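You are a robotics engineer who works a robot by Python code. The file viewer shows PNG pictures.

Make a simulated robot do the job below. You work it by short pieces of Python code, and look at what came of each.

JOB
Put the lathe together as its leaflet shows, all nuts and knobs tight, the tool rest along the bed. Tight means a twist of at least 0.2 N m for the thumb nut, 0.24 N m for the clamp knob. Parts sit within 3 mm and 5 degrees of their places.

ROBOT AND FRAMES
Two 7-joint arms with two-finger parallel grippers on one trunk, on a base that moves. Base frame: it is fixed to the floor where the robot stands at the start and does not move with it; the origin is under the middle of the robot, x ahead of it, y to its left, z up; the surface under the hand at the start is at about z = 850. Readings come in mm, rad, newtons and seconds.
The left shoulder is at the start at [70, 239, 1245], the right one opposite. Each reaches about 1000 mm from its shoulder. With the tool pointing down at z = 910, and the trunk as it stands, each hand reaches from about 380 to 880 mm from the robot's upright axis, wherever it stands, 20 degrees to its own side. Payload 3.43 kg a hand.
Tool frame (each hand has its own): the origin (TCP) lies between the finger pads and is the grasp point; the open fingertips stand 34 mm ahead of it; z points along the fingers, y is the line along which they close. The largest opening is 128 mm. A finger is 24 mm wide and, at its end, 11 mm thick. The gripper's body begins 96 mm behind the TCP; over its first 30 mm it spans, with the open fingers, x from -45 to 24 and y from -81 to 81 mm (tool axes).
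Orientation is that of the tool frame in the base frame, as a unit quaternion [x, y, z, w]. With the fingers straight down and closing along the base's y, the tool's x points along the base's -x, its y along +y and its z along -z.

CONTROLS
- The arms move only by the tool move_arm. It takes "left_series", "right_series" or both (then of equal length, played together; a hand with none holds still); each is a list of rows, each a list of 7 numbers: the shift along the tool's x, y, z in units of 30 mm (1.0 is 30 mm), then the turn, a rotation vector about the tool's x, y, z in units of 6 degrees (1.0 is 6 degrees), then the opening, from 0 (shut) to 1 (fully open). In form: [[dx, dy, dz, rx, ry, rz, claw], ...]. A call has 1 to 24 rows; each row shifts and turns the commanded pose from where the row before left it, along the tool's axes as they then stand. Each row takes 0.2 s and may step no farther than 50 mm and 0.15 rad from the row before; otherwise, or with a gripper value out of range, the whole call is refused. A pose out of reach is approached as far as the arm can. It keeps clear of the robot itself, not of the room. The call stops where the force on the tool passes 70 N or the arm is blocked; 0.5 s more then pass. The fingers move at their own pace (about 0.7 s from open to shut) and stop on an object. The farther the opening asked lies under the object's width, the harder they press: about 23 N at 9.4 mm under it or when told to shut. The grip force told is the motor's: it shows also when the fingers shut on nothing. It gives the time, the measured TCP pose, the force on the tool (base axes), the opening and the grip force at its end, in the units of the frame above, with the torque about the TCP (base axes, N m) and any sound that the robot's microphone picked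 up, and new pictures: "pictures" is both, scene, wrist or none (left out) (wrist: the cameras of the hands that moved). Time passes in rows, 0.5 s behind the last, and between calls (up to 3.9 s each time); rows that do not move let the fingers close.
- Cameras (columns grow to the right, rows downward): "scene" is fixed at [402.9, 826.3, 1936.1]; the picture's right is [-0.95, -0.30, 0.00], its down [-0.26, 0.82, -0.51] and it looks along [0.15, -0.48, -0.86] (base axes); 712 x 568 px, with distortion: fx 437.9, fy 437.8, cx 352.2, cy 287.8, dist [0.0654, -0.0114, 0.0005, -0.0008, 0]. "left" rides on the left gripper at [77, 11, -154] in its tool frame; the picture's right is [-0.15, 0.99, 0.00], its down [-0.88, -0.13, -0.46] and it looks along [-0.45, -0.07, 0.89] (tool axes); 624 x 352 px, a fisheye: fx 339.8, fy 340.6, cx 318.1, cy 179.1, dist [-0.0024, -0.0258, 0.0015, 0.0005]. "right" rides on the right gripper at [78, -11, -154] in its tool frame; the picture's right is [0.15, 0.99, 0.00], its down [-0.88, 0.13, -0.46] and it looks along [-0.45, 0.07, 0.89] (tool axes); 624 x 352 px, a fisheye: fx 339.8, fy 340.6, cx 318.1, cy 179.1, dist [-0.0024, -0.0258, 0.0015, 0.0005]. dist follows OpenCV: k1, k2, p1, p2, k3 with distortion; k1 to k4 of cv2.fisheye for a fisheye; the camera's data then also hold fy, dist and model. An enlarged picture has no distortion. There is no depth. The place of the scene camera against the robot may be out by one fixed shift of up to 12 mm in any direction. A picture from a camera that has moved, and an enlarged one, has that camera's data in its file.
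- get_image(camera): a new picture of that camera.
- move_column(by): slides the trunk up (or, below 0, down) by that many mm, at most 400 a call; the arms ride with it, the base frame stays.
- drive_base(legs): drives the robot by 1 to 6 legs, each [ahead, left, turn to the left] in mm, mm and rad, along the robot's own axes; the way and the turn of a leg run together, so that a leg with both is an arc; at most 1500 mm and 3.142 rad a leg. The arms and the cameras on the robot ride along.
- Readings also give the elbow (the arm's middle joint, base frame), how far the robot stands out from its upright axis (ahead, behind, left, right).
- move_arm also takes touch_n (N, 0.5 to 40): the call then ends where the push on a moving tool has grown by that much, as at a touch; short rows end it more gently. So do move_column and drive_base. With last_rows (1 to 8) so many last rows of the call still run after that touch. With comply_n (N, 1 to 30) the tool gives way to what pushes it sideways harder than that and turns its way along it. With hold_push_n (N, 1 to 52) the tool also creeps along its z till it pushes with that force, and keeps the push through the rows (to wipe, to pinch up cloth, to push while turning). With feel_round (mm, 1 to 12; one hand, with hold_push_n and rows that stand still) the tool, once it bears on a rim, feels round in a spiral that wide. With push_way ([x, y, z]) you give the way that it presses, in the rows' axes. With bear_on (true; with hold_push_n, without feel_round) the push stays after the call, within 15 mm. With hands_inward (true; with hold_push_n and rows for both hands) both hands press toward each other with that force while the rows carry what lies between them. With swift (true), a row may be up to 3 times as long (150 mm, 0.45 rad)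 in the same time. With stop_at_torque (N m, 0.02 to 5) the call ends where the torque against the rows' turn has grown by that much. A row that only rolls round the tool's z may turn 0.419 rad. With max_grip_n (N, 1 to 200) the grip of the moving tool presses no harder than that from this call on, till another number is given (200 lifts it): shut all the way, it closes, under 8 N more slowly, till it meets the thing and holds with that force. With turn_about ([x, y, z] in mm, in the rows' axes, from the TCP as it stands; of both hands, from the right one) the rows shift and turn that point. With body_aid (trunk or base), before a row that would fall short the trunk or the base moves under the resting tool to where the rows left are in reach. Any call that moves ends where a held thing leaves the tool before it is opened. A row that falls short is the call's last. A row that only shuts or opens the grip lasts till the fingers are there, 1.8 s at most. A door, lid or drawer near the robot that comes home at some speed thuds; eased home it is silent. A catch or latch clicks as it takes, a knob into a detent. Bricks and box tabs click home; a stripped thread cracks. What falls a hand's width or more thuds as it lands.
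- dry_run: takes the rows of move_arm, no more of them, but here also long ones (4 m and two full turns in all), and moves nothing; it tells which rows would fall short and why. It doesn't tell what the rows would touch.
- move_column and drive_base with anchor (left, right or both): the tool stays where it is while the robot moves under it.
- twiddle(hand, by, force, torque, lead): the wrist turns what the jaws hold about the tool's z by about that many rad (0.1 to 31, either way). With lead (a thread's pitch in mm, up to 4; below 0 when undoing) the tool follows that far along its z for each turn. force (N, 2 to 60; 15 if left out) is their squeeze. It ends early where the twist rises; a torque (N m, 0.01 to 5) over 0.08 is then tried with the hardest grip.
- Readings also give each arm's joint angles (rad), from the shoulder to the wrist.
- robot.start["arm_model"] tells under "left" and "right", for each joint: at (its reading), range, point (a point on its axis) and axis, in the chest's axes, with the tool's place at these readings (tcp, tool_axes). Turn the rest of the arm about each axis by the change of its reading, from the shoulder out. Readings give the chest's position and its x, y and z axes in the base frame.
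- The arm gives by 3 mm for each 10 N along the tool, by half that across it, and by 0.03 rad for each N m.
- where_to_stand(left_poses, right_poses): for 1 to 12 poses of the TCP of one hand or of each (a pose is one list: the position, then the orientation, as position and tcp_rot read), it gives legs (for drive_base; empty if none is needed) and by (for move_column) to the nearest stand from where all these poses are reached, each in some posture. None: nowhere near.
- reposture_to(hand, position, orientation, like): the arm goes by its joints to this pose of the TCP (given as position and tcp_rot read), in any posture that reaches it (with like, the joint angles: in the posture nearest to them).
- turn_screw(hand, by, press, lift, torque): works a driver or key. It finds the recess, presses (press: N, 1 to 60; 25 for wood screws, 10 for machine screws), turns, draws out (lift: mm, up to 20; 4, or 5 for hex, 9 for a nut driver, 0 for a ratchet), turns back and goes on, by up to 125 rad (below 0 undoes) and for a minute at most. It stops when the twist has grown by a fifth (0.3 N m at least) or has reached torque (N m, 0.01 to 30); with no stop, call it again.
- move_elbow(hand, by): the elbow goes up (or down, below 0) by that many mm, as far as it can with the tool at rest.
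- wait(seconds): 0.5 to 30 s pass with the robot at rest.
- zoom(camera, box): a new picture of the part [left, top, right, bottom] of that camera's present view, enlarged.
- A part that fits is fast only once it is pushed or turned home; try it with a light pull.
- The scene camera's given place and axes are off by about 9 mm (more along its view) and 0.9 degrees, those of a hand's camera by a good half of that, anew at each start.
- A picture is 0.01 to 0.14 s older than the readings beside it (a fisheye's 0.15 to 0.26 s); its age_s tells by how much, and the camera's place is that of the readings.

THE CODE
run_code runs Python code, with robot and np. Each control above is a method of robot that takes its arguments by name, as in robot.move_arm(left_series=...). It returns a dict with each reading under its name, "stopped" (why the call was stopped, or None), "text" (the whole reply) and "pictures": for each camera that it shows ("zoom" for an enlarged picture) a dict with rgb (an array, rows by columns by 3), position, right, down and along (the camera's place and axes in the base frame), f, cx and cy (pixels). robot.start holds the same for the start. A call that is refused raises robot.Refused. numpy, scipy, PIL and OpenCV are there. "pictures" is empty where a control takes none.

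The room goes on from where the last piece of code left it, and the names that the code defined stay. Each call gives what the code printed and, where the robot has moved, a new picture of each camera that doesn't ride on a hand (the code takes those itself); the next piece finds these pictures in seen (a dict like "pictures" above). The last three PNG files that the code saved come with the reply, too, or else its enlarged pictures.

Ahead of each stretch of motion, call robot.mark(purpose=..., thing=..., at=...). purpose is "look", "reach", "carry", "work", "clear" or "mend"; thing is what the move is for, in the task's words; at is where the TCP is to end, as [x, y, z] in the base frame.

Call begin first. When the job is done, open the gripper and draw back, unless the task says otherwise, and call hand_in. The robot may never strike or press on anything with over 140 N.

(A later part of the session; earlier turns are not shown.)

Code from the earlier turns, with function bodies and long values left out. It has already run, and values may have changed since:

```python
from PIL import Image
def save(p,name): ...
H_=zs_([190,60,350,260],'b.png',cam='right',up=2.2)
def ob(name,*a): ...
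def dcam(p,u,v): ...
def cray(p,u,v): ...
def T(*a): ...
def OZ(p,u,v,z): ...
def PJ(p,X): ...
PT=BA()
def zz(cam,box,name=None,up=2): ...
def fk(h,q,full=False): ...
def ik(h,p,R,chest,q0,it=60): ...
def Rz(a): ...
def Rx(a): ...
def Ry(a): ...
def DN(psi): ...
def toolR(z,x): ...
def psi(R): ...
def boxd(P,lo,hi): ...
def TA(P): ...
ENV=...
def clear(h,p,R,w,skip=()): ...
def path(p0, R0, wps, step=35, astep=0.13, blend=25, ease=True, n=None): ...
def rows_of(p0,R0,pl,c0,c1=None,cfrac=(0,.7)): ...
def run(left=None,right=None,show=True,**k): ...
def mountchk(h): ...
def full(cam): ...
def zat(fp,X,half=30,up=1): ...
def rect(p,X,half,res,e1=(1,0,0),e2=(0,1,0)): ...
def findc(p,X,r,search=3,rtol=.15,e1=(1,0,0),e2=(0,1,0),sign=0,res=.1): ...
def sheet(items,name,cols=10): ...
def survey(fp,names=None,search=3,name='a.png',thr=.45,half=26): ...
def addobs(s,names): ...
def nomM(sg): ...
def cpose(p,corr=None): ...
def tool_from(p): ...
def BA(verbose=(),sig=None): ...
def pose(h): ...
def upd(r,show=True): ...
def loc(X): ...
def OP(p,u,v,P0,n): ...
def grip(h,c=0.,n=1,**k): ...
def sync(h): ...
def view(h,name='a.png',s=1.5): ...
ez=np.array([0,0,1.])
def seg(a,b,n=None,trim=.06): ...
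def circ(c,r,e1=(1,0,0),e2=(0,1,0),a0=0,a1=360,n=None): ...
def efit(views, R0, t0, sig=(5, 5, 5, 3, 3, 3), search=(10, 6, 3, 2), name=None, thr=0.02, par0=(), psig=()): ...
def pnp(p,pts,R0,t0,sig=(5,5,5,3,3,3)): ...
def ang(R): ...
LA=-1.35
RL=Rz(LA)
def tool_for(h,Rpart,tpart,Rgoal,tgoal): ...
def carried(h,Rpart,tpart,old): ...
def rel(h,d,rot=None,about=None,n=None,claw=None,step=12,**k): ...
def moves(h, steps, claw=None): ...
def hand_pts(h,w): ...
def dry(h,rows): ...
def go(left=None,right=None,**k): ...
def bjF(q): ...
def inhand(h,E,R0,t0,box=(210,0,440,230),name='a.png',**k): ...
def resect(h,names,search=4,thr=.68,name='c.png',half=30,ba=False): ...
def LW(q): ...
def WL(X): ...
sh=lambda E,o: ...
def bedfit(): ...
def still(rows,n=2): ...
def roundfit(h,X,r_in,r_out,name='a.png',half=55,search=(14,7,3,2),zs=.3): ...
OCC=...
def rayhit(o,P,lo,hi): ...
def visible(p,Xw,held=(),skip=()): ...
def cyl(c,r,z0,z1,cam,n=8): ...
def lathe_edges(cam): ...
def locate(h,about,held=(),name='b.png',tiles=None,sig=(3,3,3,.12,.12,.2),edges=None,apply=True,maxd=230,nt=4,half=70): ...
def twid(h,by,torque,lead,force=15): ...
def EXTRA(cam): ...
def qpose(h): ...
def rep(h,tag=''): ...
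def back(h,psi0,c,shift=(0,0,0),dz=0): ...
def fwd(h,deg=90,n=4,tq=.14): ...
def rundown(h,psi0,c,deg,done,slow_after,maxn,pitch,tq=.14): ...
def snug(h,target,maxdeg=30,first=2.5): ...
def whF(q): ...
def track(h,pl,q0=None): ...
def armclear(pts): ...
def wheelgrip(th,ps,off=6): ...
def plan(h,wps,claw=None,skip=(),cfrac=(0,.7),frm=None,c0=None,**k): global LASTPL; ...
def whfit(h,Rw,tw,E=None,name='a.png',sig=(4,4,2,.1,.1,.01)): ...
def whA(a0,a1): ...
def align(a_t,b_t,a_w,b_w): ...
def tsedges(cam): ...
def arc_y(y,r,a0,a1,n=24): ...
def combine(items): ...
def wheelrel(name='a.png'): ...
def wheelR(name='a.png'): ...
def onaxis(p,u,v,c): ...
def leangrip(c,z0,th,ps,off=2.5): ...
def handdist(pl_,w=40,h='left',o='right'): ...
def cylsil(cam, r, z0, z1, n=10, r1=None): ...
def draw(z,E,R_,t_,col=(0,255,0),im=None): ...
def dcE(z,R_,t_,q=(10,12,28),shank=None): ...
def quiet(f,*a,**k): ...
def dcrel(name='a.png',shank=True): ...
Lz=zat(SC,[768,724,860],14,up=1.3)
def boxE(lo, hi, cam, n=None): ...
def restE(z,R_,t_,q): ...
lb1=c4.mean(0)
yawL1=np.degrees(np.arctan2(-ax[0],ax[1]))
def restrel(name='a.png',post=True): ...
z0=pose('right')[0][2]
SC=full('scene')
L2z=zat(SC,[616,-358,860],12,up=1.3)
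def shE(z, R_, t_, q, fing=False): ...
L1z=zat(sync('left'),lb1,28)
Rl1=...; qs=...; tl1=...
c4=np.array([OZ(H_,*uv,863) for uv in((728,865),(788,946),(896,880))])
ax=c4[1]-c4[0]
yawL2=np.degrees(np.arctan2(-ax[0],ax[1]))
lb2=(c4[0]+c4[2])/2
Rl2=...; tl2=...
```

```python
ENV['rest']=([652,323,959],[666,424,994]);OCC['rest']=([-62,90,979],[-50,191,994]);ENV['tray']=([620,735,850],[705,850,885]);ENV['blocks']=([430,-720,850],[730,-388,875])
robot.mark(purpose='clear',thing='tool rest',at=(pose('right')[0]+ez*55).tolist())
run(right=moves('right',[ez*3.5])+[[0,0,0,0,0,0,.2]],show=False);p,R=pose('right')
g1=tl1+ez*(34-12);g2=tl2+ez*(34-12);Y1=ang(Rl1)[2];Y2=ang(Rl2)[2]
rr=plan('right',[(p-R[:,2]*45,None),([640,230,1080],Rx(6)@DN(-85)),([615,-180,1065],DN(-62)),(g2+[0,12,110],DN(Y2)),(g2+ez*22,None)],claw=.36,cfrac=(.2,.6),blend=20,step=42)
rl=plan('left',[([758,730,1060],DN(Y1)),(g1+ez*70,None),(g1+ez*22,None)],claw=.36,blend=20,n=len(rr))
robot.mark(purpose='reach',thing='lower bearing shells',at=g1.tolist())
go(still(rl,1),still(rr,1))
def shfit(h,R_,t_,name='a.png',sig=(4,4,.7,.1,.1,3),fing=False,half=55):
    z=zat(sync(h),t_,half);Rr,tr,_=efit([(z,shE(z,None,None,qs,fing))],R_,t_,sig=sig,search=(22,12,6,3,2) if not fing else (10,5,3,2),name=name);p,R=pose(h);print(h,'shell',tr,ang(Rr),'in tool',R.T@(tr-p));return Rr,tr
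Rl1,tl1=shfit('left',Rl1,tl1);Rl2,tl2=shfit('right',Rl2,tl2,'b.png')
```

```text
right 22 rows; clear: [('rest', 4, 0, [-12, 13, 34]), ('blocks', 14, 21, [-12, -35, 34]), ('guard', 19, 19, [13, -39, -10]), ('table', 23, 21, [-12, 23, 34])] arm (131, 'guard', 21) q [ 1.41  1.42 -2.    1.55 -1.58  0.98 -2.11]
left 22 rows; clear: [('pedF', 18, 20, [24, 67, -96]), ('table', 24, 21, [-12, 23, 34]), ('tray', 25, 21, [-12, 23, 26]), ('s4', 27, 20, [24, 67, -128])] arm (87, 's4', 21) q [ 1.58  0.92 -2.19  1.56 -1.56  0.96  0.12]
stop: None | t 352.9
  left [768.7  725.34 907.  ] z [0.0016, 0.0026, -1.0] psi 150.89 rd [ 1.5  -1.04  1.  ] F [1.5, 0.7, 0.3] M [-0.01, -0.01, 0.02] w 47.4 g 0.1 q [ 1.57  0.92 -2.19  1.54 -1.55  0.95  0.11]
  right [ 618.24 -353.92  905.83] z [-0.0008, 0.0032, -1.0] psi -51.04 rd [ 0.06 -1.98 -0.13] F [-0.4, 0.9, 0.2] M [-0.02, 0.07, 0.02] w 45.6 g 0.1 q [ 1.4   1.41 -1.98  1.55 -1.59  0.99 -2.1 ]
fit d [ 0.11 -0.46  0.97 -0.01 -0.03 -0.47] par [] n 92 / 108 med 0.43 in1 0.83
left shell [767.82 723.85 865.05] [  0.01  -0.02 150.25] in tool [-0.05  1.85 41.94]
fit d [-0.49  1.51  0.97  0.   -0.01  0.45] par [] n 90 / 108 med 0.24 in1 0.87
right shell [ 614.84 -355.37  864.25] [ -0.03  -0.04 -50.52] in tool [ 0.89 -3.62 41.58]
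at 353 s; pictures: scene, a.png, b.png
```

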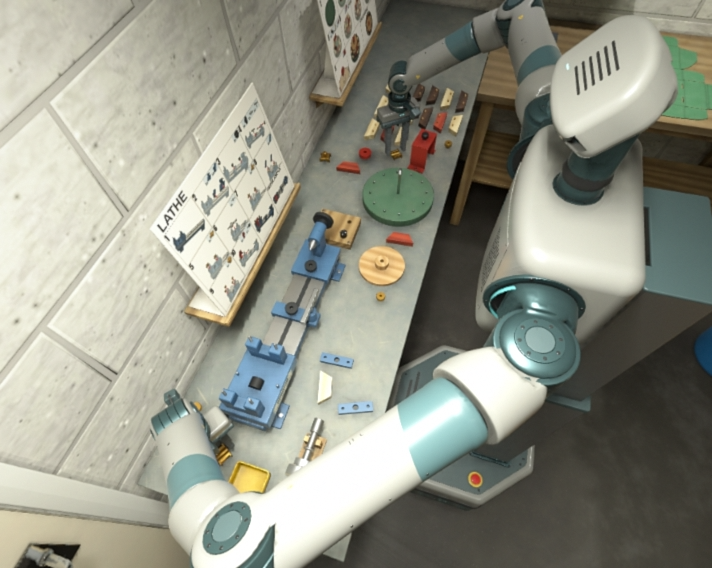

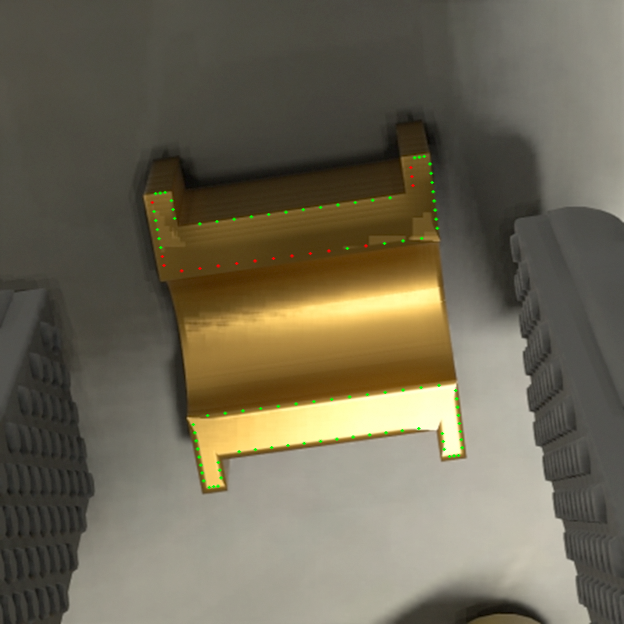

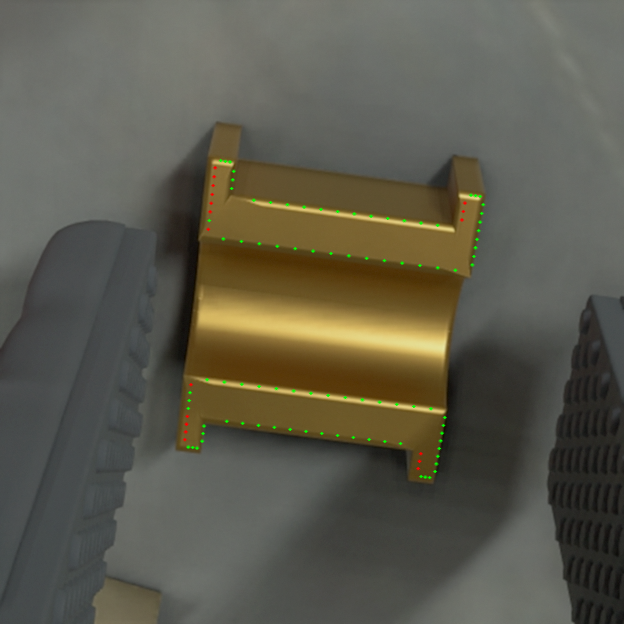

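```python
def twohand(goals,n=4,**k):
    rows={h:plan(h,w,n=n,blend=3,skip=['table']) for h,w in goals.items()}
    return go(still(rows['left'],1) if 'left' in rows else None,still(rows['right'],1) if 'right' in rows else None,**k)
G_={}
for h,R_,t_ in(('left',Rl1,tl1-ez*.5),('right',Rl2,tl2-ez*.5)):
    Rg=DN(ang(R_)[2]);g=t_-Rg@[0,0,22.3];G_[h]=[(g+ez*12,Rg),(g,None)]
twohand(G_,touch_n=5)
run([[0,0,0,0,0,0,0.]]*2,[[0,0,0,0,0,0,0.]]*2)
def shO(z,R_,t_,q=(15.35,3,14,18,8.1,14)):
    L,tf,wb,wf,rb,H=q;cam=R_.T@(cpose(z)[1]-t_);s=np.sign(cam[0]);E=[seg((-s*wb,-L+tf,-.4),(-s*wb,L-tf,-.4),14,.1),seg((s*wb,-L+tf,-H+.2),(s*wb,L-tf,-H+.2),14,.15)]
    for sy in(1,-1):
        E+=[seg((-s*wf,sy*L,-.4),(-s*wf,sy*(L-tf),-.4),3,.25),seg((s*wf,sy*L,-H+.2),(s*wf,sy*(L-tf),-H+.2),3,.25),seg((-s*wb,sy*(L-tf),-.3),(-s*wf,sy*(L-tf),-.3),5,.2),seg((s*wf,sy*(L-tf),-3),(s*wf,sy*(L-tf),-H+1),6,.1)]
    return E
def shfit(h,R_,t_,name='a.png',sig=(3,3,1,2,2,2)):
    z=zat(sync(h),t_-ez*5,52);Rr,tr,_=efit([(z,shO(z,R_,t_))],R_,t_,sig=sig,search=(22,12,6,3,2),name=name,thr=.012);p,R=pose(h);print(h,'shell',tr,ang(Rr),'in tool',R.T@(tr-p));return Rr,tr
p,R=pose('left');Rl1,tl1=shfit('left',Rz(psi(R)),p+R@[0,0,22.3],sig=(3,.3,1,.3,.3,1));p,R=pose('right');Rl2,tl2=shfit('right',Rz(psi(R)),p+R@[0,0,22.3],'b.png',sig=(3,.3,1,.3,.3,1))
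```

```text
left 4 rows; clear: [('pedF', 18, 1, [24, 67, -107]), ('tray', 25, 1, [-12, 23, 17]), ('s4', 28, 1, [24, 67, -139]), ('bed', 31, 1, [13, 39, -10])] arm (73, 's4', 3) q [ 1.53  0.9  -2.2   1.51 -1.55  0.92  0.09]
right 4 rows; clear: [('blocks', 16, 2, [-12, -35, 17]), ('guard', 16, 3, [24, -67, -96]), ('green', 33, 0, [12, 35, 34])] arm (111, 'guard', 3) q [ 1.37  1.39 -2.    1.53 -1.59  0.94 -2.11]
stop: None | t 354.3
  left [768.85 724.31 887.72] z [0.0002, -0.0028, -1.0] psi 149.86 rd [-1.15 -0.91 -0.22] F [-0.3, 0.7, 0.6] M [-0.02, 0.01, -0.01] w 47.4 g 0.1 q [ 1.53  0.91 -2.19  1.51 -1.55  0.92  0.08]
  right [ 613.68 -356.72  886.29] z [-0.0009, 0.0038, -1.0] psi -50.54 rd [ 2.52 -0.58 -0.59] F [1.2, -0.1, 0.5] M [-0.02, -0.03, -0.01] w 45.6 g 0.1 q [ 1.36  1.39 -2.    1.52 -1.58  0.93 -2.12]
stop: None | t 355.1
  left [768.66 724.47 887.72] z [-0.001, -0.0023, -1.0] psi 149.87 rd [-1.26 -0.97 -0.12] F [-0.8, 0.6, 0.7] M [0.01, -0.04, -0.01] w 30.7 g 22.7 q [ 1.53  0.91 -2.19  1.51 -1.55  0.92  0.08]
  right [ 613.91 -356.05  885.4 ] z [-0.0021, 0.0004, -1.0] psi -50.53 rd [ 1.39 -0.75  0.6 ] F [0.0, -0.3, 0.2] M [0.0, -0.04, -0.01] w 30.7 g 22.8 q [ 1.36  1.39 -2.    1.53 -1.59  0.93 -2.11]
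   left_mean force: [0.01, 0.07, 0.03] / right_mean force: [0.04, 0.12, 0.06]
fit d [-1.16  0.2   0.18  0.04 -0.03  0.83] par [] n 57 / 62 med 0.15 in1 0.82
left shell [769.54 723.66 865.6 ] [  0.05   0.05 150.7 ] in tool [ 1.16  0.2  22.12]
fit d [ 0.57 -0.26  0.65 -0.04  0.01 -0.11] par [] n 62 / 62 med 0.04 in1 1.00
right shell [ 614.02 -356.64  863.75] [ -0.03   0.03 -50.64] in tool [-0.57 -0.26 21.65]
at 355 s; pictures: scene, a.png, b.png
```

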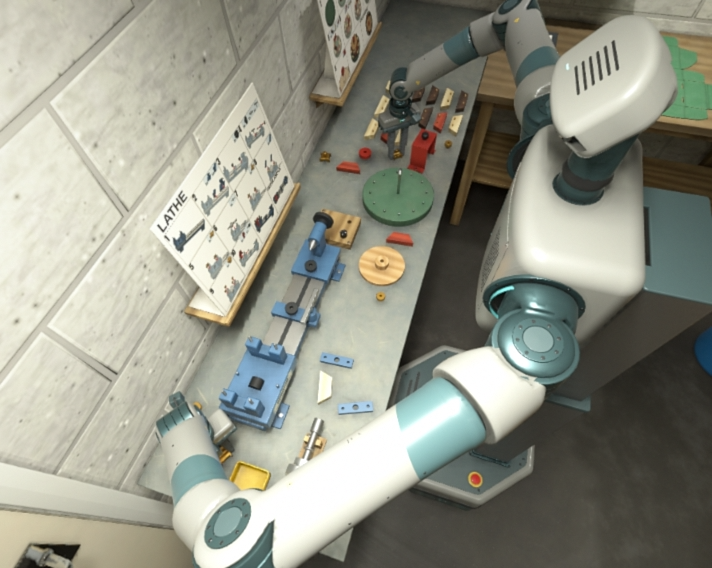

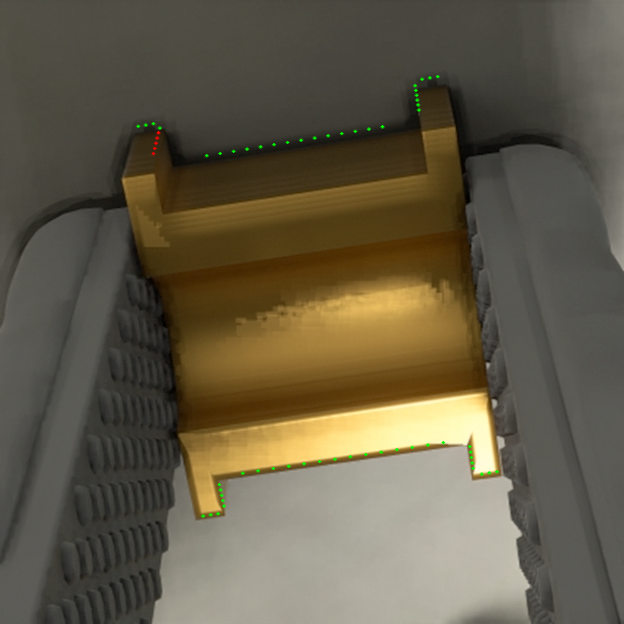

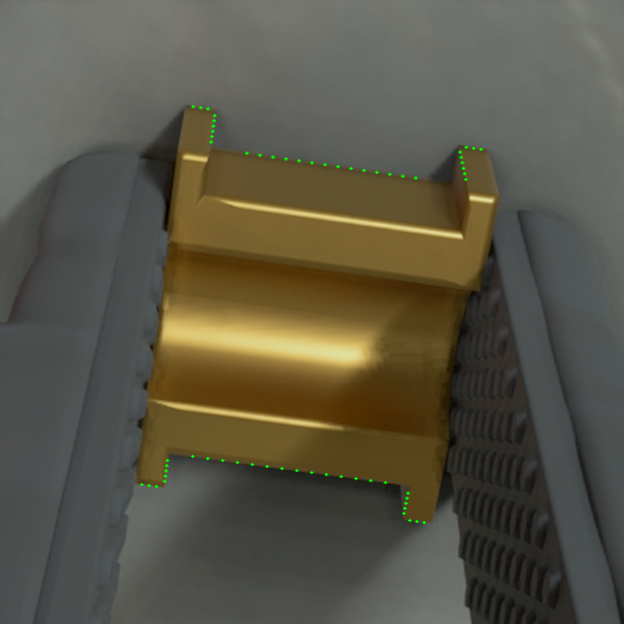

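```python
YN,YF=280.4,410.4;ZP=1012.;ZN=985.
IH={'left':(DN(0).T,np.array([.3,0,22.2])),'right':(DN(0).T,np.array([-.6,-.1,21.7]))}
def held(h):p,R=pose(h);return R@IH[h][0],p+R@IH[h][1]
def goal(h,Rpart,tpart):R=Rpart@IH[h][0].T;return np.array(tpart)-R@IH[h][1],R
pL,RLg=goal('left',Rz(LA+180),LW([0,YF,ZP+14+6]));p,R=pose('left')
rl=plan('left',[(p+ez*40,None),([762,722,1060],DN(165)),(pL+[3,35,36],RLg),(pL+ez*25,None),(pL,None)],blend=14,n=22,skip=['table'])
p,R=pose('right')
rr=plan('right',[(p+[0,0,60],None),([625,-300,1050],None),([640,0,1085],DN(-25)),([680,290,1095],DN(LA))],blend=25,n=22,skip=['table'])
robot.mark(purpose='carry',thing='lower bearing shells',at=(pL-ez*33).tolist())
go(still(rl,1),still(rr,1))
Pz=zat(sync('left'),LW([0,YF,1010]),125,up=1.6);Image.fromarray(Pz['rgb']).resize((998,998),Image.BICUBIC).save('a.png')
R_,t_=shfit('left',*held('left'),name='b.png',sig=(3,.3,1,.3,1,1));p,R=pose('left');IH['left']=(R.T@R_,R.T@(t_-p))
```

```text
left 22 rows; clear: [('pedF', 8, 21, [-12, 15, 34]), ('s3', 15, 18, [-12, 15, 34]), ('s4', 20, 18, [12, 15, 34]), ('tray', 25, 0, [-12, 27, 17])] arm (79, 's4', 0) q [ 1.85  0.93 -2.16  1.91 -1.52  1.18  0.91]
right 22 rows; clear: [('blocks', 20, 0, [-12, -27, 34]), ('guard', 25, 0, [13, -31, -10]), ('wheel', 31, 15, [-12, 27, 34]), ('green', 40, 0, [12, 27, 34])] arm (128, 'guard', 0) q [ 1.63  0.3  -1.71  1.92 -1.56  1.44 -1.51]
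stop: None | t 360.8
  left [ 730.4   626.26 1053.89] z [-0.0001, 0.0009, -1.0] psi 178.93 rd [-1.3  -0.86 -0.69] F [0.3, -0.1, -0.6] M [-0.02, -0.04, 0.05] w 30.7 g 23.2 q [ 1.8   0.95 -2.07  1.92 -1.56  1.23  0.93]
  right [ 677.68  288.94 1094.49] z [0.0037, -0.0047, -1.0] psi -1.29 rd [ 1.02 -0.04 -0.79] F [0.1, 0.0, -0.5] M [0.0, -0.02, 0.02] w 30.7 g 22.8 q [ 1.64  0.3  -1.72  1.94 -1.56  1.43 -1.5 ]
fit d [ 0.37  0.08 -1.42  0.    0.04  0.3 ] par [] n 62 / 62 med 0.17 in1 0.92
left shell [ 730.32  626.2  1030.27] [ -0.06  -0.07 179.23] in tool [-0.07  0.08 23.62]
at 361 s; pictures: scene, a.png, b.png
```

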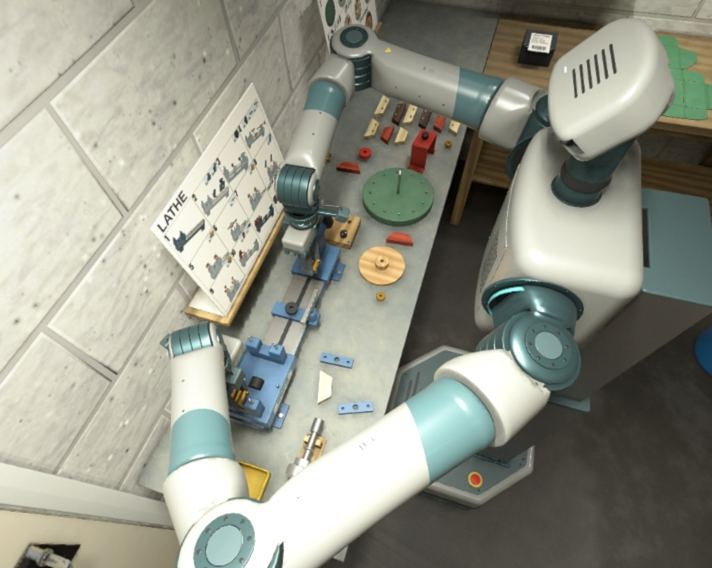

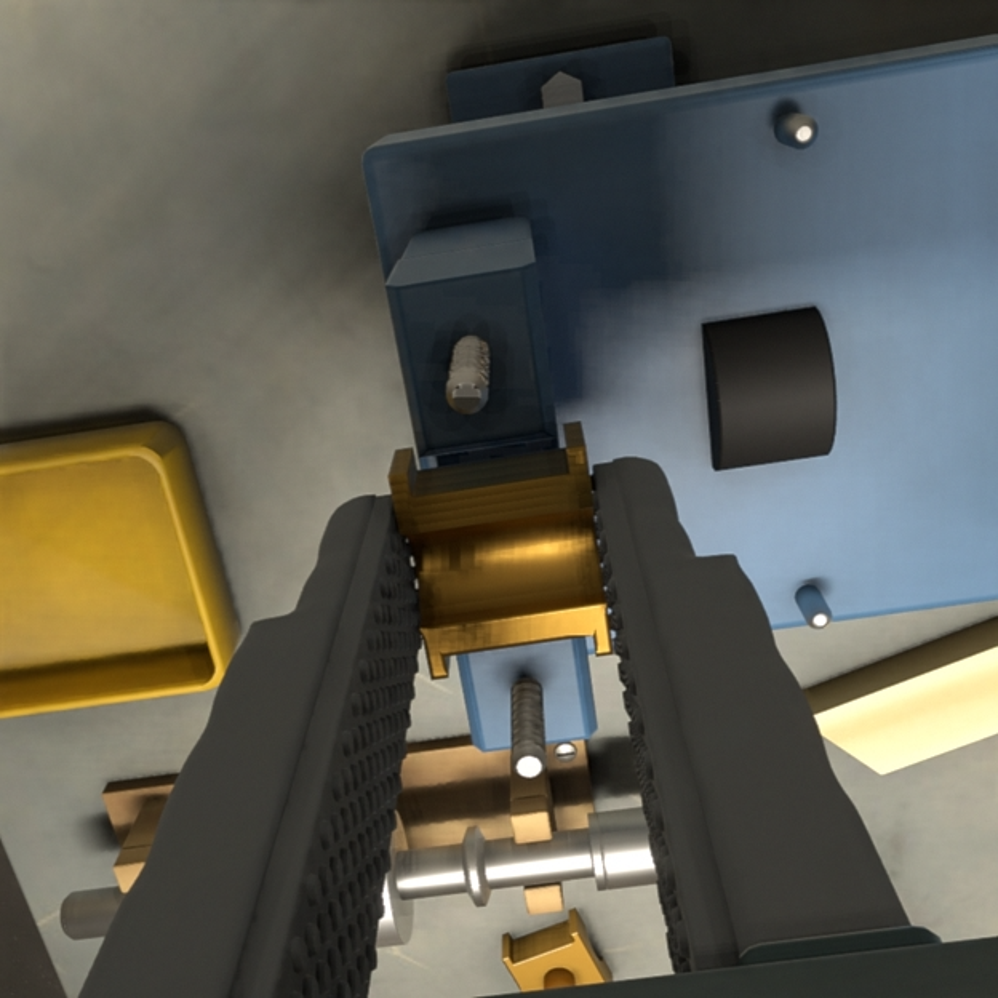

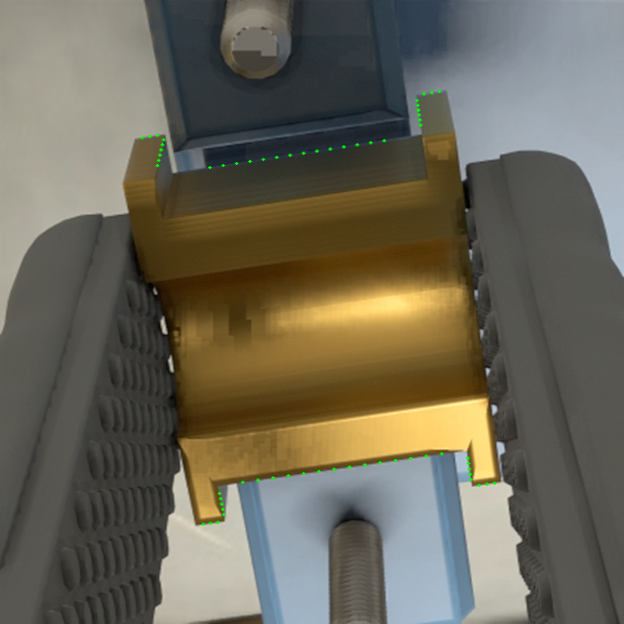

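```python
print(pose('left')); print(pose('right'))
print({k:np.round(v,1).tolist() for k,v in PT.items()})
```

```text
save (p, name)
proj (p, X)
ray (p, uv)
onz (p, uv, z)
tri (*obs)
Z (cam, box)
mosaic (zs, dirs, W, H)
crop (im, box, name, s=2)
zz (cam, box, name=None, up=2)
least_squares (fun, x0, jac='2-point', bounds=(-inf, inf), method='trf', ftol=1e-08, xtol=1e-08, gtol=1e-08, x_scale=None, loss='linear', f_scale=1.0, diff_step=None, tr_solver=None, tr_options=None, jac_sparsity=None, max_nfev=None, verbose=0, args=(), kwargs=None, callback=None, workers=None)
camR (p)
ob (name, *a)
dcam (p, u, v)
cpose (p, corr=None)
cray (p, u, v)
T (*a)
OZ (p, u, v, z)
PJ (p, X)
BA (verbose=(), sig=None)
fk (h, q, full=False)
ik (h, p, R, chest, q0, it=60)
Rz (a)
Rx (a)
Ry (a)
DN (psi)
toolR (z, x)
upd (r, show=True)
pose (h)
psi (R)
boxd (P, lo, hi)
TA (P)
hand_pts (h, w)
clear (h, p, R, w, skip=())
path (p0, R0, wps, step=35, astep=0.13, blend=25, ease=True, n=None)
rows_of (p0, R0, pl, c0, c1=None, cfrac=(0, 0.7))
dry (h, rows)
run (left=None, right=None, show=True, **k)
mountchk (h)
full (cam)
zat (fp, X, half=30, up=1)
rect (p, X, half, res, e1=(1, 0, 0), e2=(0, 1, 0))
gaussian_filter (input, sigma, order=0, output=None, mode='reflect', cval=0.0, truncate=4.0, *, radius=None, axes=None)
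map_coordinates (input, coordinates, output=None, order=3, mode='constant', cval=0.0, prefilter=True)
findc (p, X, r, search=3, rtol=0.15, e1=(1, 0, 0), e2=(0, 1, 0), sign=0, res=0.1)
sheet (items, name, cols=10)
survey (fp, names=None, search=3, name='a.png', thr=0.45, half=26)
addobs (s, names)
nomM (sg)
tool_from (p)
sync (h)
loc (X)
OP (p, u, v, P0, n)
grip (h, c=0.0, n=1, **k)
view (h, name='a.png', s=1.5)
seg (a, b, n=None, trim=0.06)
circ (c, r, e1=(1, 0, 0), e2=(0, 1, 0), a0=0, a1=360, n=None)
efit (views, R0, t0, sig=(5, 5, 5, 3, 3, 3), search=(10, 6, 3, 2), name=None, thr=0.02, par0=(), psig=())
pnp (p, pts, R0, t0, sig=(5, 5, 5, 3, 3, 3))
ang (R)
tool_for (h, Rpart, tpart, Rgoal, tgoal)
carried (h, Rpart, tpart, old)
rel (h, d, rot=None, about=None, n=None, claw=None, step=12, **k)
moves (h, steps, claw=None)
go (left=None, right=None, **k)
bjF (q)
inhand (h, E, R0, t0, box=(210, 0, 440, 230), name='a.png', **k)
resect (h, names, search=4, thr=0.68, name='c.png', half=30, ba=False)
LW (q)
WL (X)
sh (E, o)
bedfit ()
still (rows, n=2)
roundfit (h, X, r_in, r_out, name='a.png', half=55, search=(14, 7, 3, 2), zs=0.3)
rayhit (o, P, lo, hi)
visible (p, Xw, held=(), skip=())
cyl (c, r, z0, z1, cam, n=8)
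lathe_edges (cam)
EXTRA (cam)
locate (h, about, held=(), name='b.png', tiles=None, sig=(3, 3, 3, 0.12, 0.12, 0.2), edges=None, apply=True, maxd=230, nt=4, half=70)
twid (h, by, torque, lead, force=15)
qpose (h)
rep (h, tag='')
back (h, psi0, c, shift=(0, 0, 0), dz=0)
fwd (h, deg=90, n=4, tq=0.14)
rundown (h, psi0, c, deg, done, slow_after, maxn, pitch, tq=0.14)
snug (h, target, maxdeg=30, first=2.5)
whF (q)
whA (a0, a1)
track (h, pl, q0=None)
armclear (pts)
wheelgrip (th, ps, off=6)
whfit (h, Rw, tw, E=None, name='a.png', sig=(4, 4, 2, 0.1, 0.1, 0.01))
align (a_t, b_t, a_w, b_w)
tsedges (cam)
arc_y (y, r, a0, a1, n=24)
combine (items)
wheelrel (name='a.png')
wheelR (name='a.png')
onaxis (p, u, v, c)
leangrip (c, z0, th, ps, off=2.5)
handdist (pl_, w=40, h='left', o='right')
cylsil (cam, r, z0, z1, n=10, r1=None)
dcE (z, R_, t_, q=(10, 12, 28), shank=None)
draw (z, E, R_, t_, col=(0, 255, 0), im=None)
_dcE (z, R_, t_, q=(10, 12, 28), shank=None)
quiet (f, *a, **k)
dcrel (name='a.png', shank=True)
boxE (lo, hi, cam, n=None)
restE (z, R_, t_, q)
restrel (name='a.png', post=True)
shE (z, R_, t_, q, fing=False)
shfit (h, R_, t_, name='a.png', sig=(3, 3, 1, 2, 2, 2))
twohand (goals, n=4, **k)
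shO (z, R_, t_, q=(15.35, 3, 14, 18, 8.1, 14))
held (h)
goal (h, Rpart, tpart)
(array([ 730.4 ,  626.26, 1053.89]), array([[ 1.  , -0.02, -0.  ],
       [-0.02, -1.  ,  0.  ],
       [-0.  , -0.  , -1.  ]]))
(array([ 677.68,  288.94, 1094.49]), array([[-1.  ,  0.02,  0.  ],
       [ 0.02,  1.  , -0.  ],
       [-0.  , -0.  , -1.  ]]))
{'sT': [720.0, 216.2, 937.8], 'sB': [723.4, 356.5, 938.8], 'sNF': [695.3, 497.1, 1039.9], 'sNB': [757.2, 495.6, 1039.6], 'pF': [676.7, 562.5, 963.1], 'hexT': [658.7, 162.7, 860.7], 'hexH': [668.8, 602.7, 861.3], 'wheel': [874.4, 560.9, 875.7], 'nut1': [874.6, 643.3, 869.9], 'nut2': [519.4, 215.7, 869.7], 'knob1': [529.4, 277.8, 874.1], 'knob2': [600.4, 316.0, 873.6], 'bjH': [557.2, 374.4, 871.7], 'bjS': [501.5, 378.3, 907.9], 'c1a': [612.7, 431.1, 862.0], 'c1m': [582.0, 429.2, 861.4], 'c1b': [551.0, 427.2, 861.6], 'c2a': [528.7, 545.0, 861.5], 'c2m': [499.9, 533.8, 861.4], 'c2b': [471.0, 522.7, 862.0], 'crs': [587.4, 628.5, 859.7], 'wbs': [658.4, 66.1, 876.2], 'dcTip': [679.7, -10.5, 902.4], 'slTF': [711.9, 119.9, 908.9], 'slTB': [723.6, 119.5, 908.4], 'slHF': [719.7, 465.9, 910.4], 'slHB': [731.7, 466.7, 909.2], 'rod': [561.9, -163.2, 982.5], 'nut3': [449.2, -445.2, 869.6], 'nut4': [539.0, -475.4, 869.5], 'redk': [717.5, -323.4, 873.2], 'gH1': [533.5, -311.4, 853.4], 'g00': [490.1, -396.0, 939.3], 'g01': [544.1, -406.7, 939.0], 'tsH': [781.3, -181.9, 868.8], 't1': [612.5, 470.4, 867.4], 't2': [577.7, 479.7, 867.1], 't3': [565.6, 525.3, 867.5], 't4': [591.7, 551.0, 867.4], 'u1': [629.6, -485.1, 867.4], 'u2': [598.2, -464.6, 868.7], 'u3': [599.7, -419.2, 865.4], 'u4': [631.2, -402.1, 867.6], 'gp0': [475.0, -187.0, 886.7], 'gp1': [474.6, -140.4, 886.6], 'gp2': [497.8, -99.8, 886.9], 'gp3': [498.4, -227.1, 886.6], 'gp4': [539.0, -250.2, 886.7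], 'gp5': [585.5, -249.9, 886.5], 'gp6': [625.5, -226.4, 886.3], 'gp7': [648.6, -185.8, 886.2], 'gp8': [648.3, -139.2, 886.2], 'gp9': [624.8, -98.9, 886.3], 'wbs2': [772.7, -32.5, 875.7], 'tsC1': [726.0, -196.2, 868.1], 'tsC2': [737.5, -82.2, 867.1], 'tsH2': [841.8, -144.4, 869.1], 'sFB': [760.3, 625.6, 1039.9], 'sFF': [698.6, 627.6, 1039.8], 'pB': [778.9, 560.1, 961.9]}
at 361 s; pictures: none, as the robot has not moved
```

```python
z=zat(sync('left'),LW((0,YF,1015)),75,up=1.5); save(z,'a.png')
view('left','b.png')
```

```text
at 361 s; pictures: a.png, b.png
```

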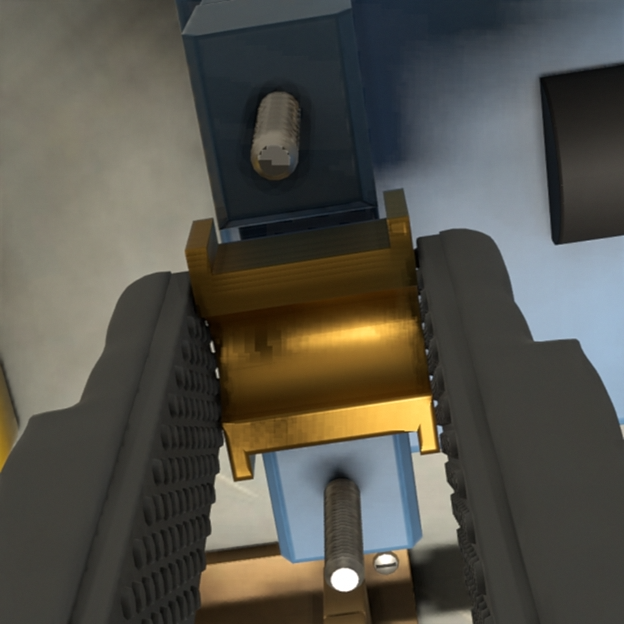

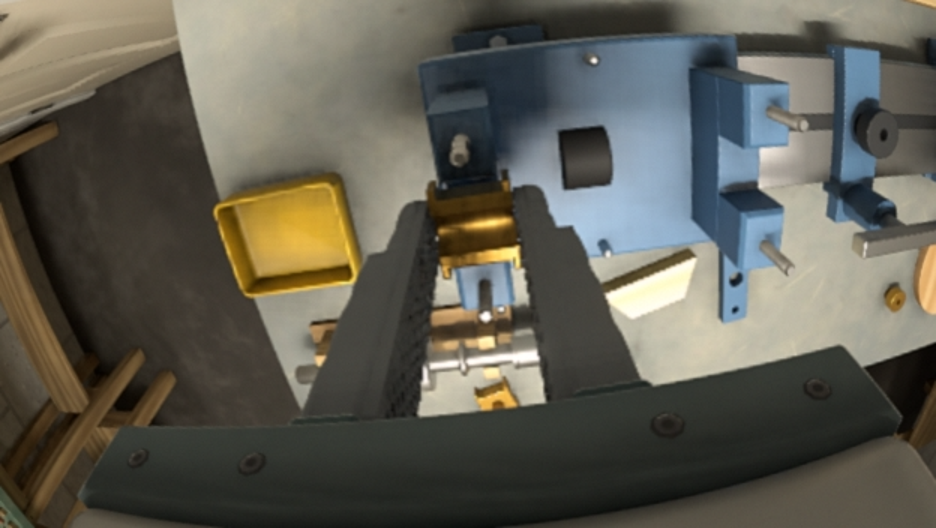

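```python
z=zat(sync('left'),LW((0,YF,1015)),85,up=1)
def pedE(z,t_,q,sides=(1,-1),xin=None):
    hw,ch,xi,xo,zs=q;cam=RL.T@(cpose(z)[1]-t_);E=[]
    for s in sides:
        x0=xi+ch if xin is None or s>0 else xin
        for sy in(1,-1):
            E+=[seg((s*x0,sy*hw,-ch),(s*(xo-ch),sy*hw,-ch),12,.08),seg((s*x0,sy*(hw-ch),0),(s*(xo-ch),sy*(hw-ch),0),12,.08)]
        E+=[seg((s*(xo-ch),-hw+ch,0),(s*(xo-ch),hw-ch,0),10,.1)]
        if s>0:E+=[seg((s*(xi+ch),-hw+ch,0),(s*(xi+ch),hw-ch,0),10,.1),seg((s*xi,-hw+ch,-ch),(s*xi,hw-ch,-ch),10,.1)]
        E+=[(a+[s*31,0,0],b) for a,b in cylsil(cam-[s*31,0,0],3,3,zs-2,8)]+[circ((s*31,0,zs),2.1,n=12)]
    return E
t0=LW((0,YF,ZP))
Rp,tp,q=efit([(z,lambda q:pedE(z,t0,q,xin=24))],RL,t0,sig=(3,3,2,.3,.3,.5),search=(12,6,3,2),name='a.png',par0=(12,1.5,15,45,27.8),psig=(.3,.7,.5,.5,.5),thr=.012)
print('ped',tp,WL(tp),ang(Rp))
Rs,ts=held('left');Rs,ts=shfit('left',Rs,ts,name='b.png')
print('shell rel',Rp.T@(ts-tp),ang(Rp.T@Rs))
im=Image.open('a.png');im.resize((1000,1000),Image.BICUBIC).save('a.png')
```

```text
fit d [-0.5   0.18 -1.34 -0.26  0.23  0.1 ] par [12.01  0.05 15.3  43.73 27.57] n 192 / 192 med 0.21 in1 0.94
ped [ 729.09  627.02 1010.66] [  -0.5   410.58 1010.66] [-0.26  0.23 -1.25]
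fit d [ 0.01 -0.94  0.21  1.66  0.98  0.99] par [] n 51 / 62 med 0.17 in1 0.96
left shell [ 730.32  627.14 1030.48] [   1.58   -2.54 -179.76] in tool [-0.08 -0.86 23.41]
shell rel [ 1.15  0.06 19.82] [   1.96   -2.11 -178.51]
at 361 s; pictures: b.png, a.png
```

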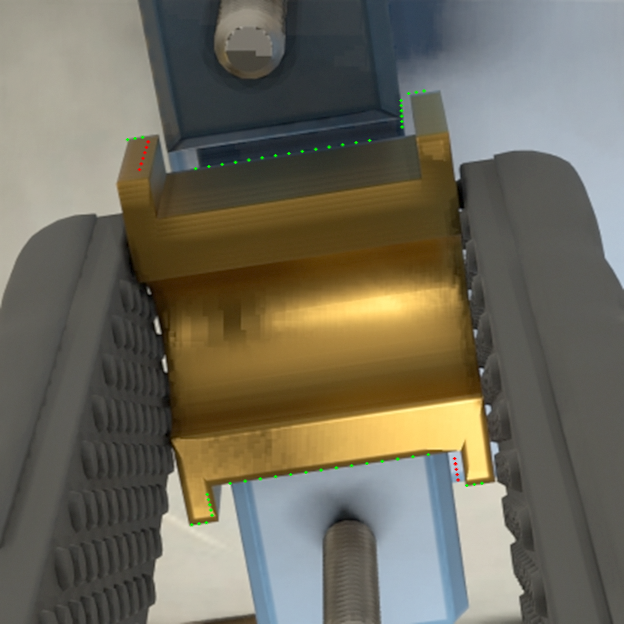

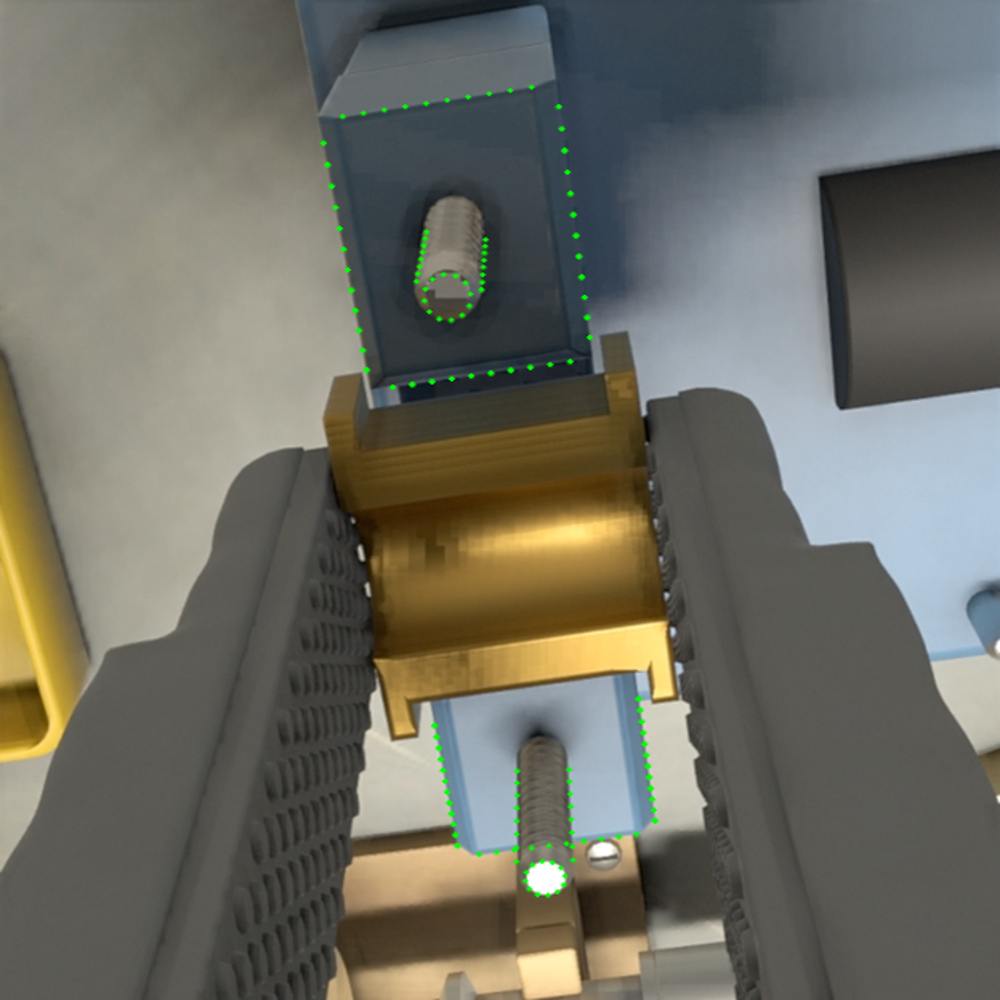

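```python
Rs0,ts0=held('left')
zs=zat(sync('left'),ts0-ez*5,52)
top=1030.3
pts={'bl_out_bot':(127,139,top-14),'bl_in_bot':(158,136,top-14),'br_in_bot':(410,93,top-14),'br_out_bot':(440,91,top-14),
'bl_out_top':(119,184,top),'bl_in_top':(150,180,top),'br_in_top':(418,139,top),'br_out_top':(449,136,top),
'fl_out_top':(189,524,top),'fl_in_top':(217,520,top),'fr_in_top':(467,485,top),'fr_out_top':(494,482,top)}
for k,(u,v,zz_) in pts.items():print(k,Rp.T@(OZ(zs,u,v,zz_)-tp))
```

```text
bl_out_bot [19.01 14.84  5.78]
bl_in_bot [18.86 11.79  5.77]
br_in_bot [ 19.44 -13.06   5.66]
br_out_bot [ 19.21 -15.95   5.64]
bl_out_top [18.97 14.29 19.78]
bl_in_top [18.92 11.42 19.76]
br_in_top [ 19.11 -13.24  19.65]
br_out_top [ 18.98 -16.05  19.64]
fl_out_top [-16.65  14.24  19.63]
fl_in_top [-16.62  11.41  19.62]
fr_in_top [-16.43 -13.57  19.51]
fr_out_top [-16.49 -16.23  19.5 ]
at 361 s; pictures: 644_zoom.png
```

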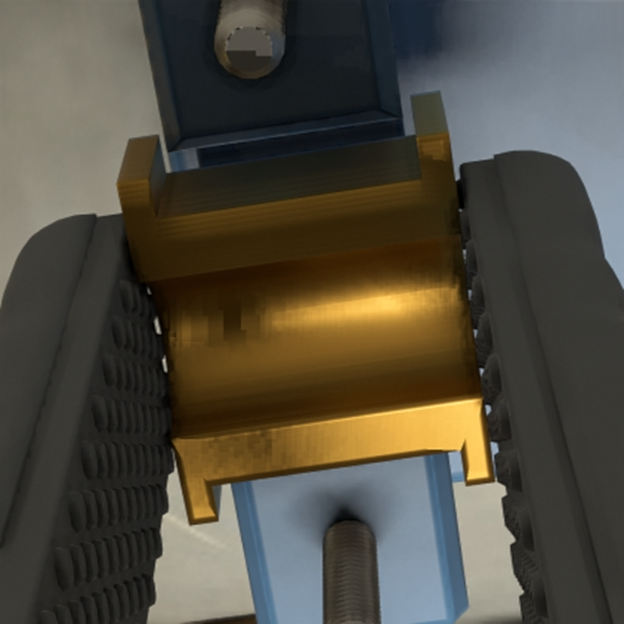

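```python
PF=np.array([729.1,627.0])
robot.mark(purpose='carry',thing='lower bearing shell (far pedestal)',at=[729.2,627.0,1022.5])
d=RL@np.array([-1.2,.75,0])
rows=moves('left',[d+[0,0,-1.5],(0,0,-2),(0,0,-2.5),(0,0,-3)]+[(0,0,-4.5)]*4+[(0,0,-3),(0,0,-2),(0,0,-1.5),(0,0,-1.5)])
r=go(rows,None,touch_n=7)
z=zat(sync('left'),LW((0,YF,1000)),80,up=1.5);save(z,'a.png')
```

```text
stop: stopped in row 12 (left hand): the force on the tool changed by as much as was asked; the commanded pose now lies on the row's line, as far along as the tool got | t 363.9
  left [ 729.79  626.34 1023.32] z [0.0041, -0.003, -1.0] psi 178.71 rd [0.31 0.16 0.38] F [1.6, -0.4, 0.3] M [-0.02, -0.03, -0.05] w 30.7 g 22.9 q [ 1.74  0.94 -2.08  1.91 -1.6   1.19  0.93]
at 364 s; pictures: scene, a.png
```

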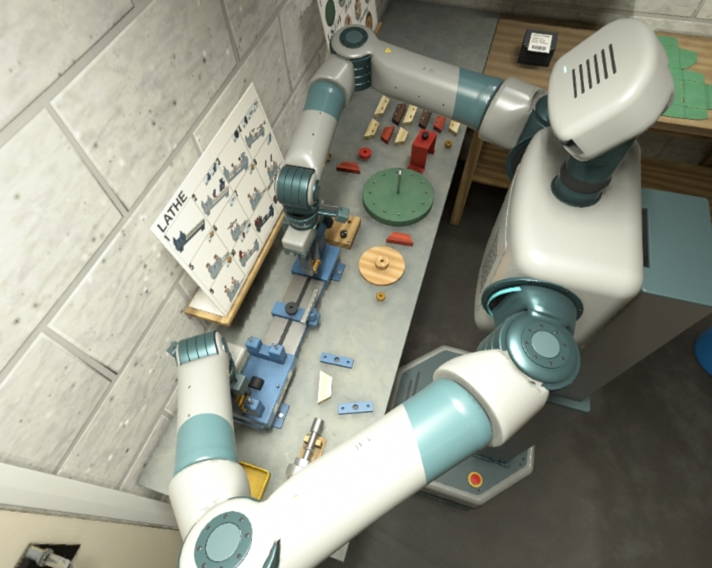

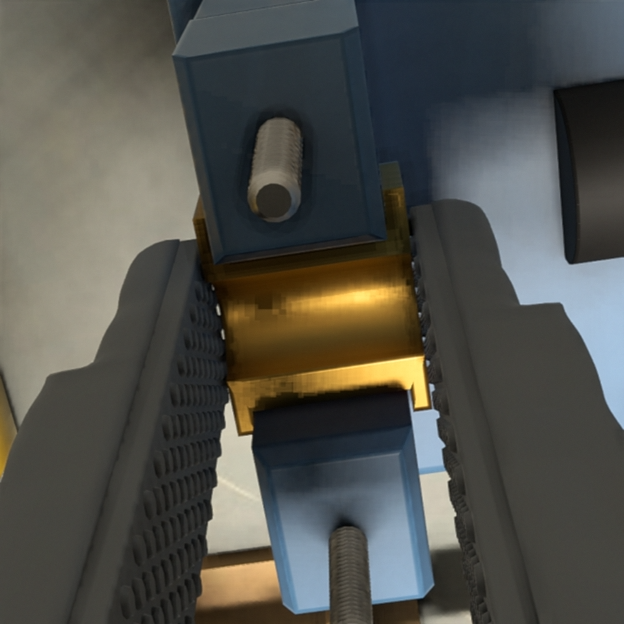

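```python
robot.mark(purpose='work',thing='lower bearing shell (far pedestal)',at=[729.6,626.4,1021])
r=go(still(moves('left',[(0,0,-1.5),(0,0,-1.5)]),2),None)
zs=zz('scene',[255,395,355,495],'a.png',up=1.5)
```

```text
stop: None | t 364.8
  left [ 729.76  626.39 1023.29] z [0.0045, -0.0028, -1.0] psi 178.70 rd [0.24 0.11 0.41] F [2.0, -0.8, 7.9] M [0.03, 0.03, -0.01] w 30.7 g 23.0 q [ 1.74  0.94 -2.08  1.91 -1.6   1.18  0.93]
   left_mean force: [2.72, -0.76, 6.13] / right_mean force: [-0.15, -0.37, -1.18]
at 365 s; pictures: scene, a.png
```

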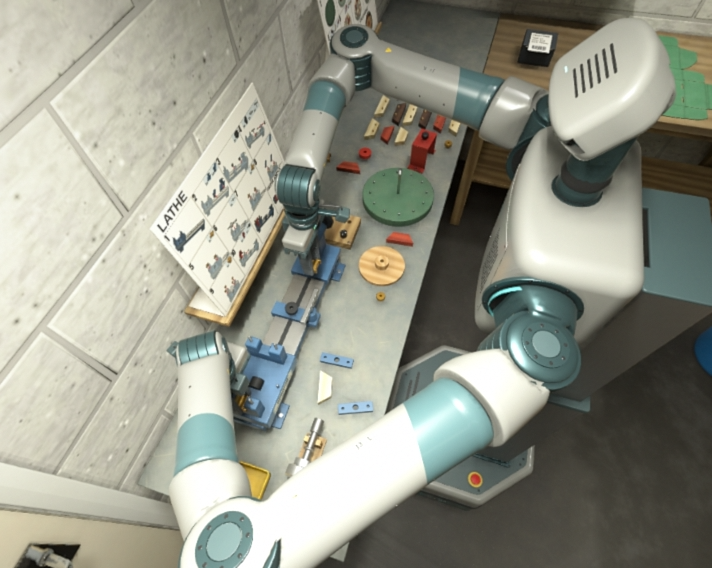

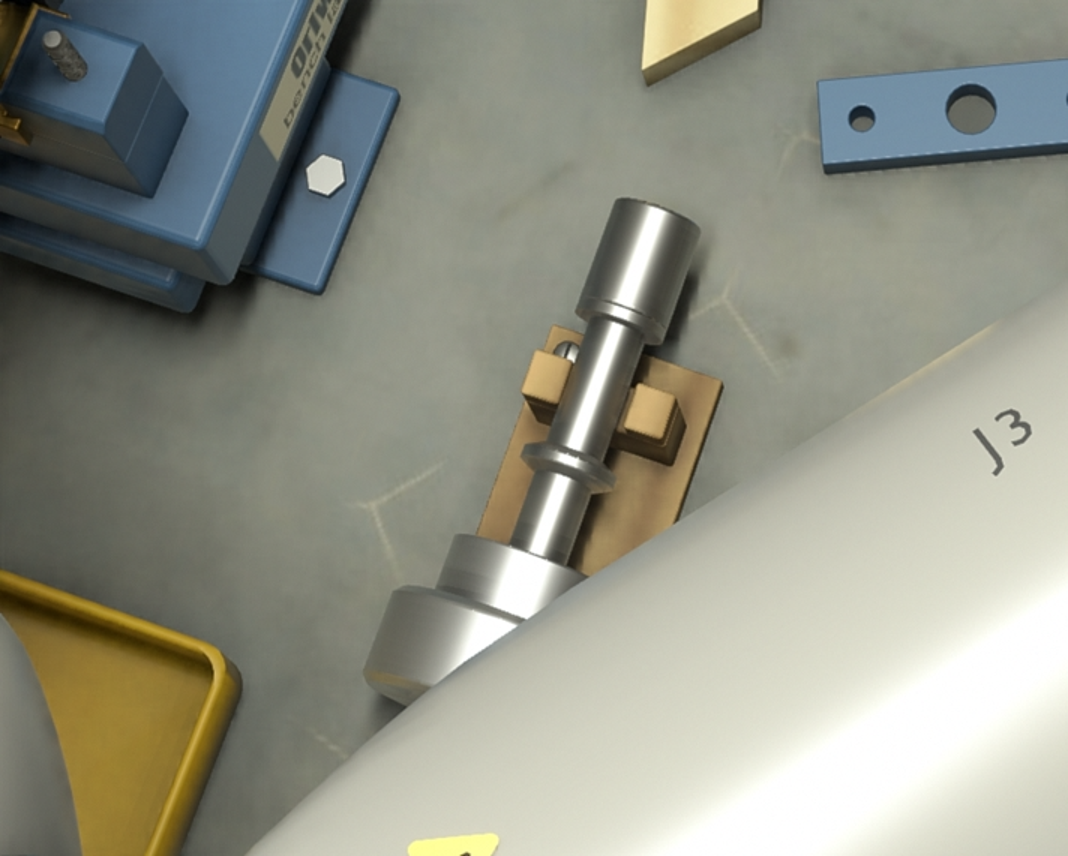

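```python
for nm,(u,v) in {'nose end':(660,225),'nose sh':(622,320),'collar':(567,470),'small p':(522,565),'large p':(470,640)}.items():print(nm,OZ(zs,u,v,893))
ENV['shF']=([699,625,985],[735,657,999])
p,R=pose('left')
c_open=(30.7+9)/128
SP0=np.array([560,712,893.])
rowsL0=moves('left',[(0,0,2.5)])+[[0,0,0,0,0,0,c_open]]
rowsL=plan('left',[(p+[0,0,75],R),((640,690,1105),DN(135)),((560,722,1040),DN(94))],claw=.75,c0=c_open,cfrac=(.35,.9),skip=['shF'],blend=25)
plL=LASTPL;print(dry('left',rowsL0+rowsL))
PN=PF+(RL@[0,-130,0])[:2];print(PN)
pg,Rg=goal('right',RL,[*PN,1031]);print(pg,psi(Rg))
rowsR=plan('right',[((720,470,1094),Rg),((pg[0],pg[1],1092),Rg),(pg,Rg)],blend=18)
plR=LASTPL;print(dry('right',rowsR))
```

```text
nose end [568.69 596.14 893.  ]
nose sh [570.38 622.73 893.  ]
collar [571.69 663.04 893.  ]
small p [575.03 688.53 893.  ]
large p [581.68 709.43 893.  ]
left 15 rows; clear: [('pedF', 6, 0, [12, 20, 34]), ('s3', 20, 0, [-12, 20, 0]), ('s4', 23, 0, [12, 20, 34])] arm (141, 'wall', 0) q [ 1.86  1.44 -2.15  2.32 -1.74  1.33 -0.61]
True
[726.04 497.04]
[ 725.44  497.15 1052.7 ] -1.3500000000000003
right 9 rows; clear: [('pedN', 7, 8, [0, -15, 34]), ('s1', 16, 7, [12, -15, 26]), ('s2', 22, 7, [-12, -15, 26])] arm (88, 'leaf', 8) q [ 1.55 -0.2  -1.73  1.26 -1.55  1.42 -1.66]
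True
at 365 s; pictures: scene
```

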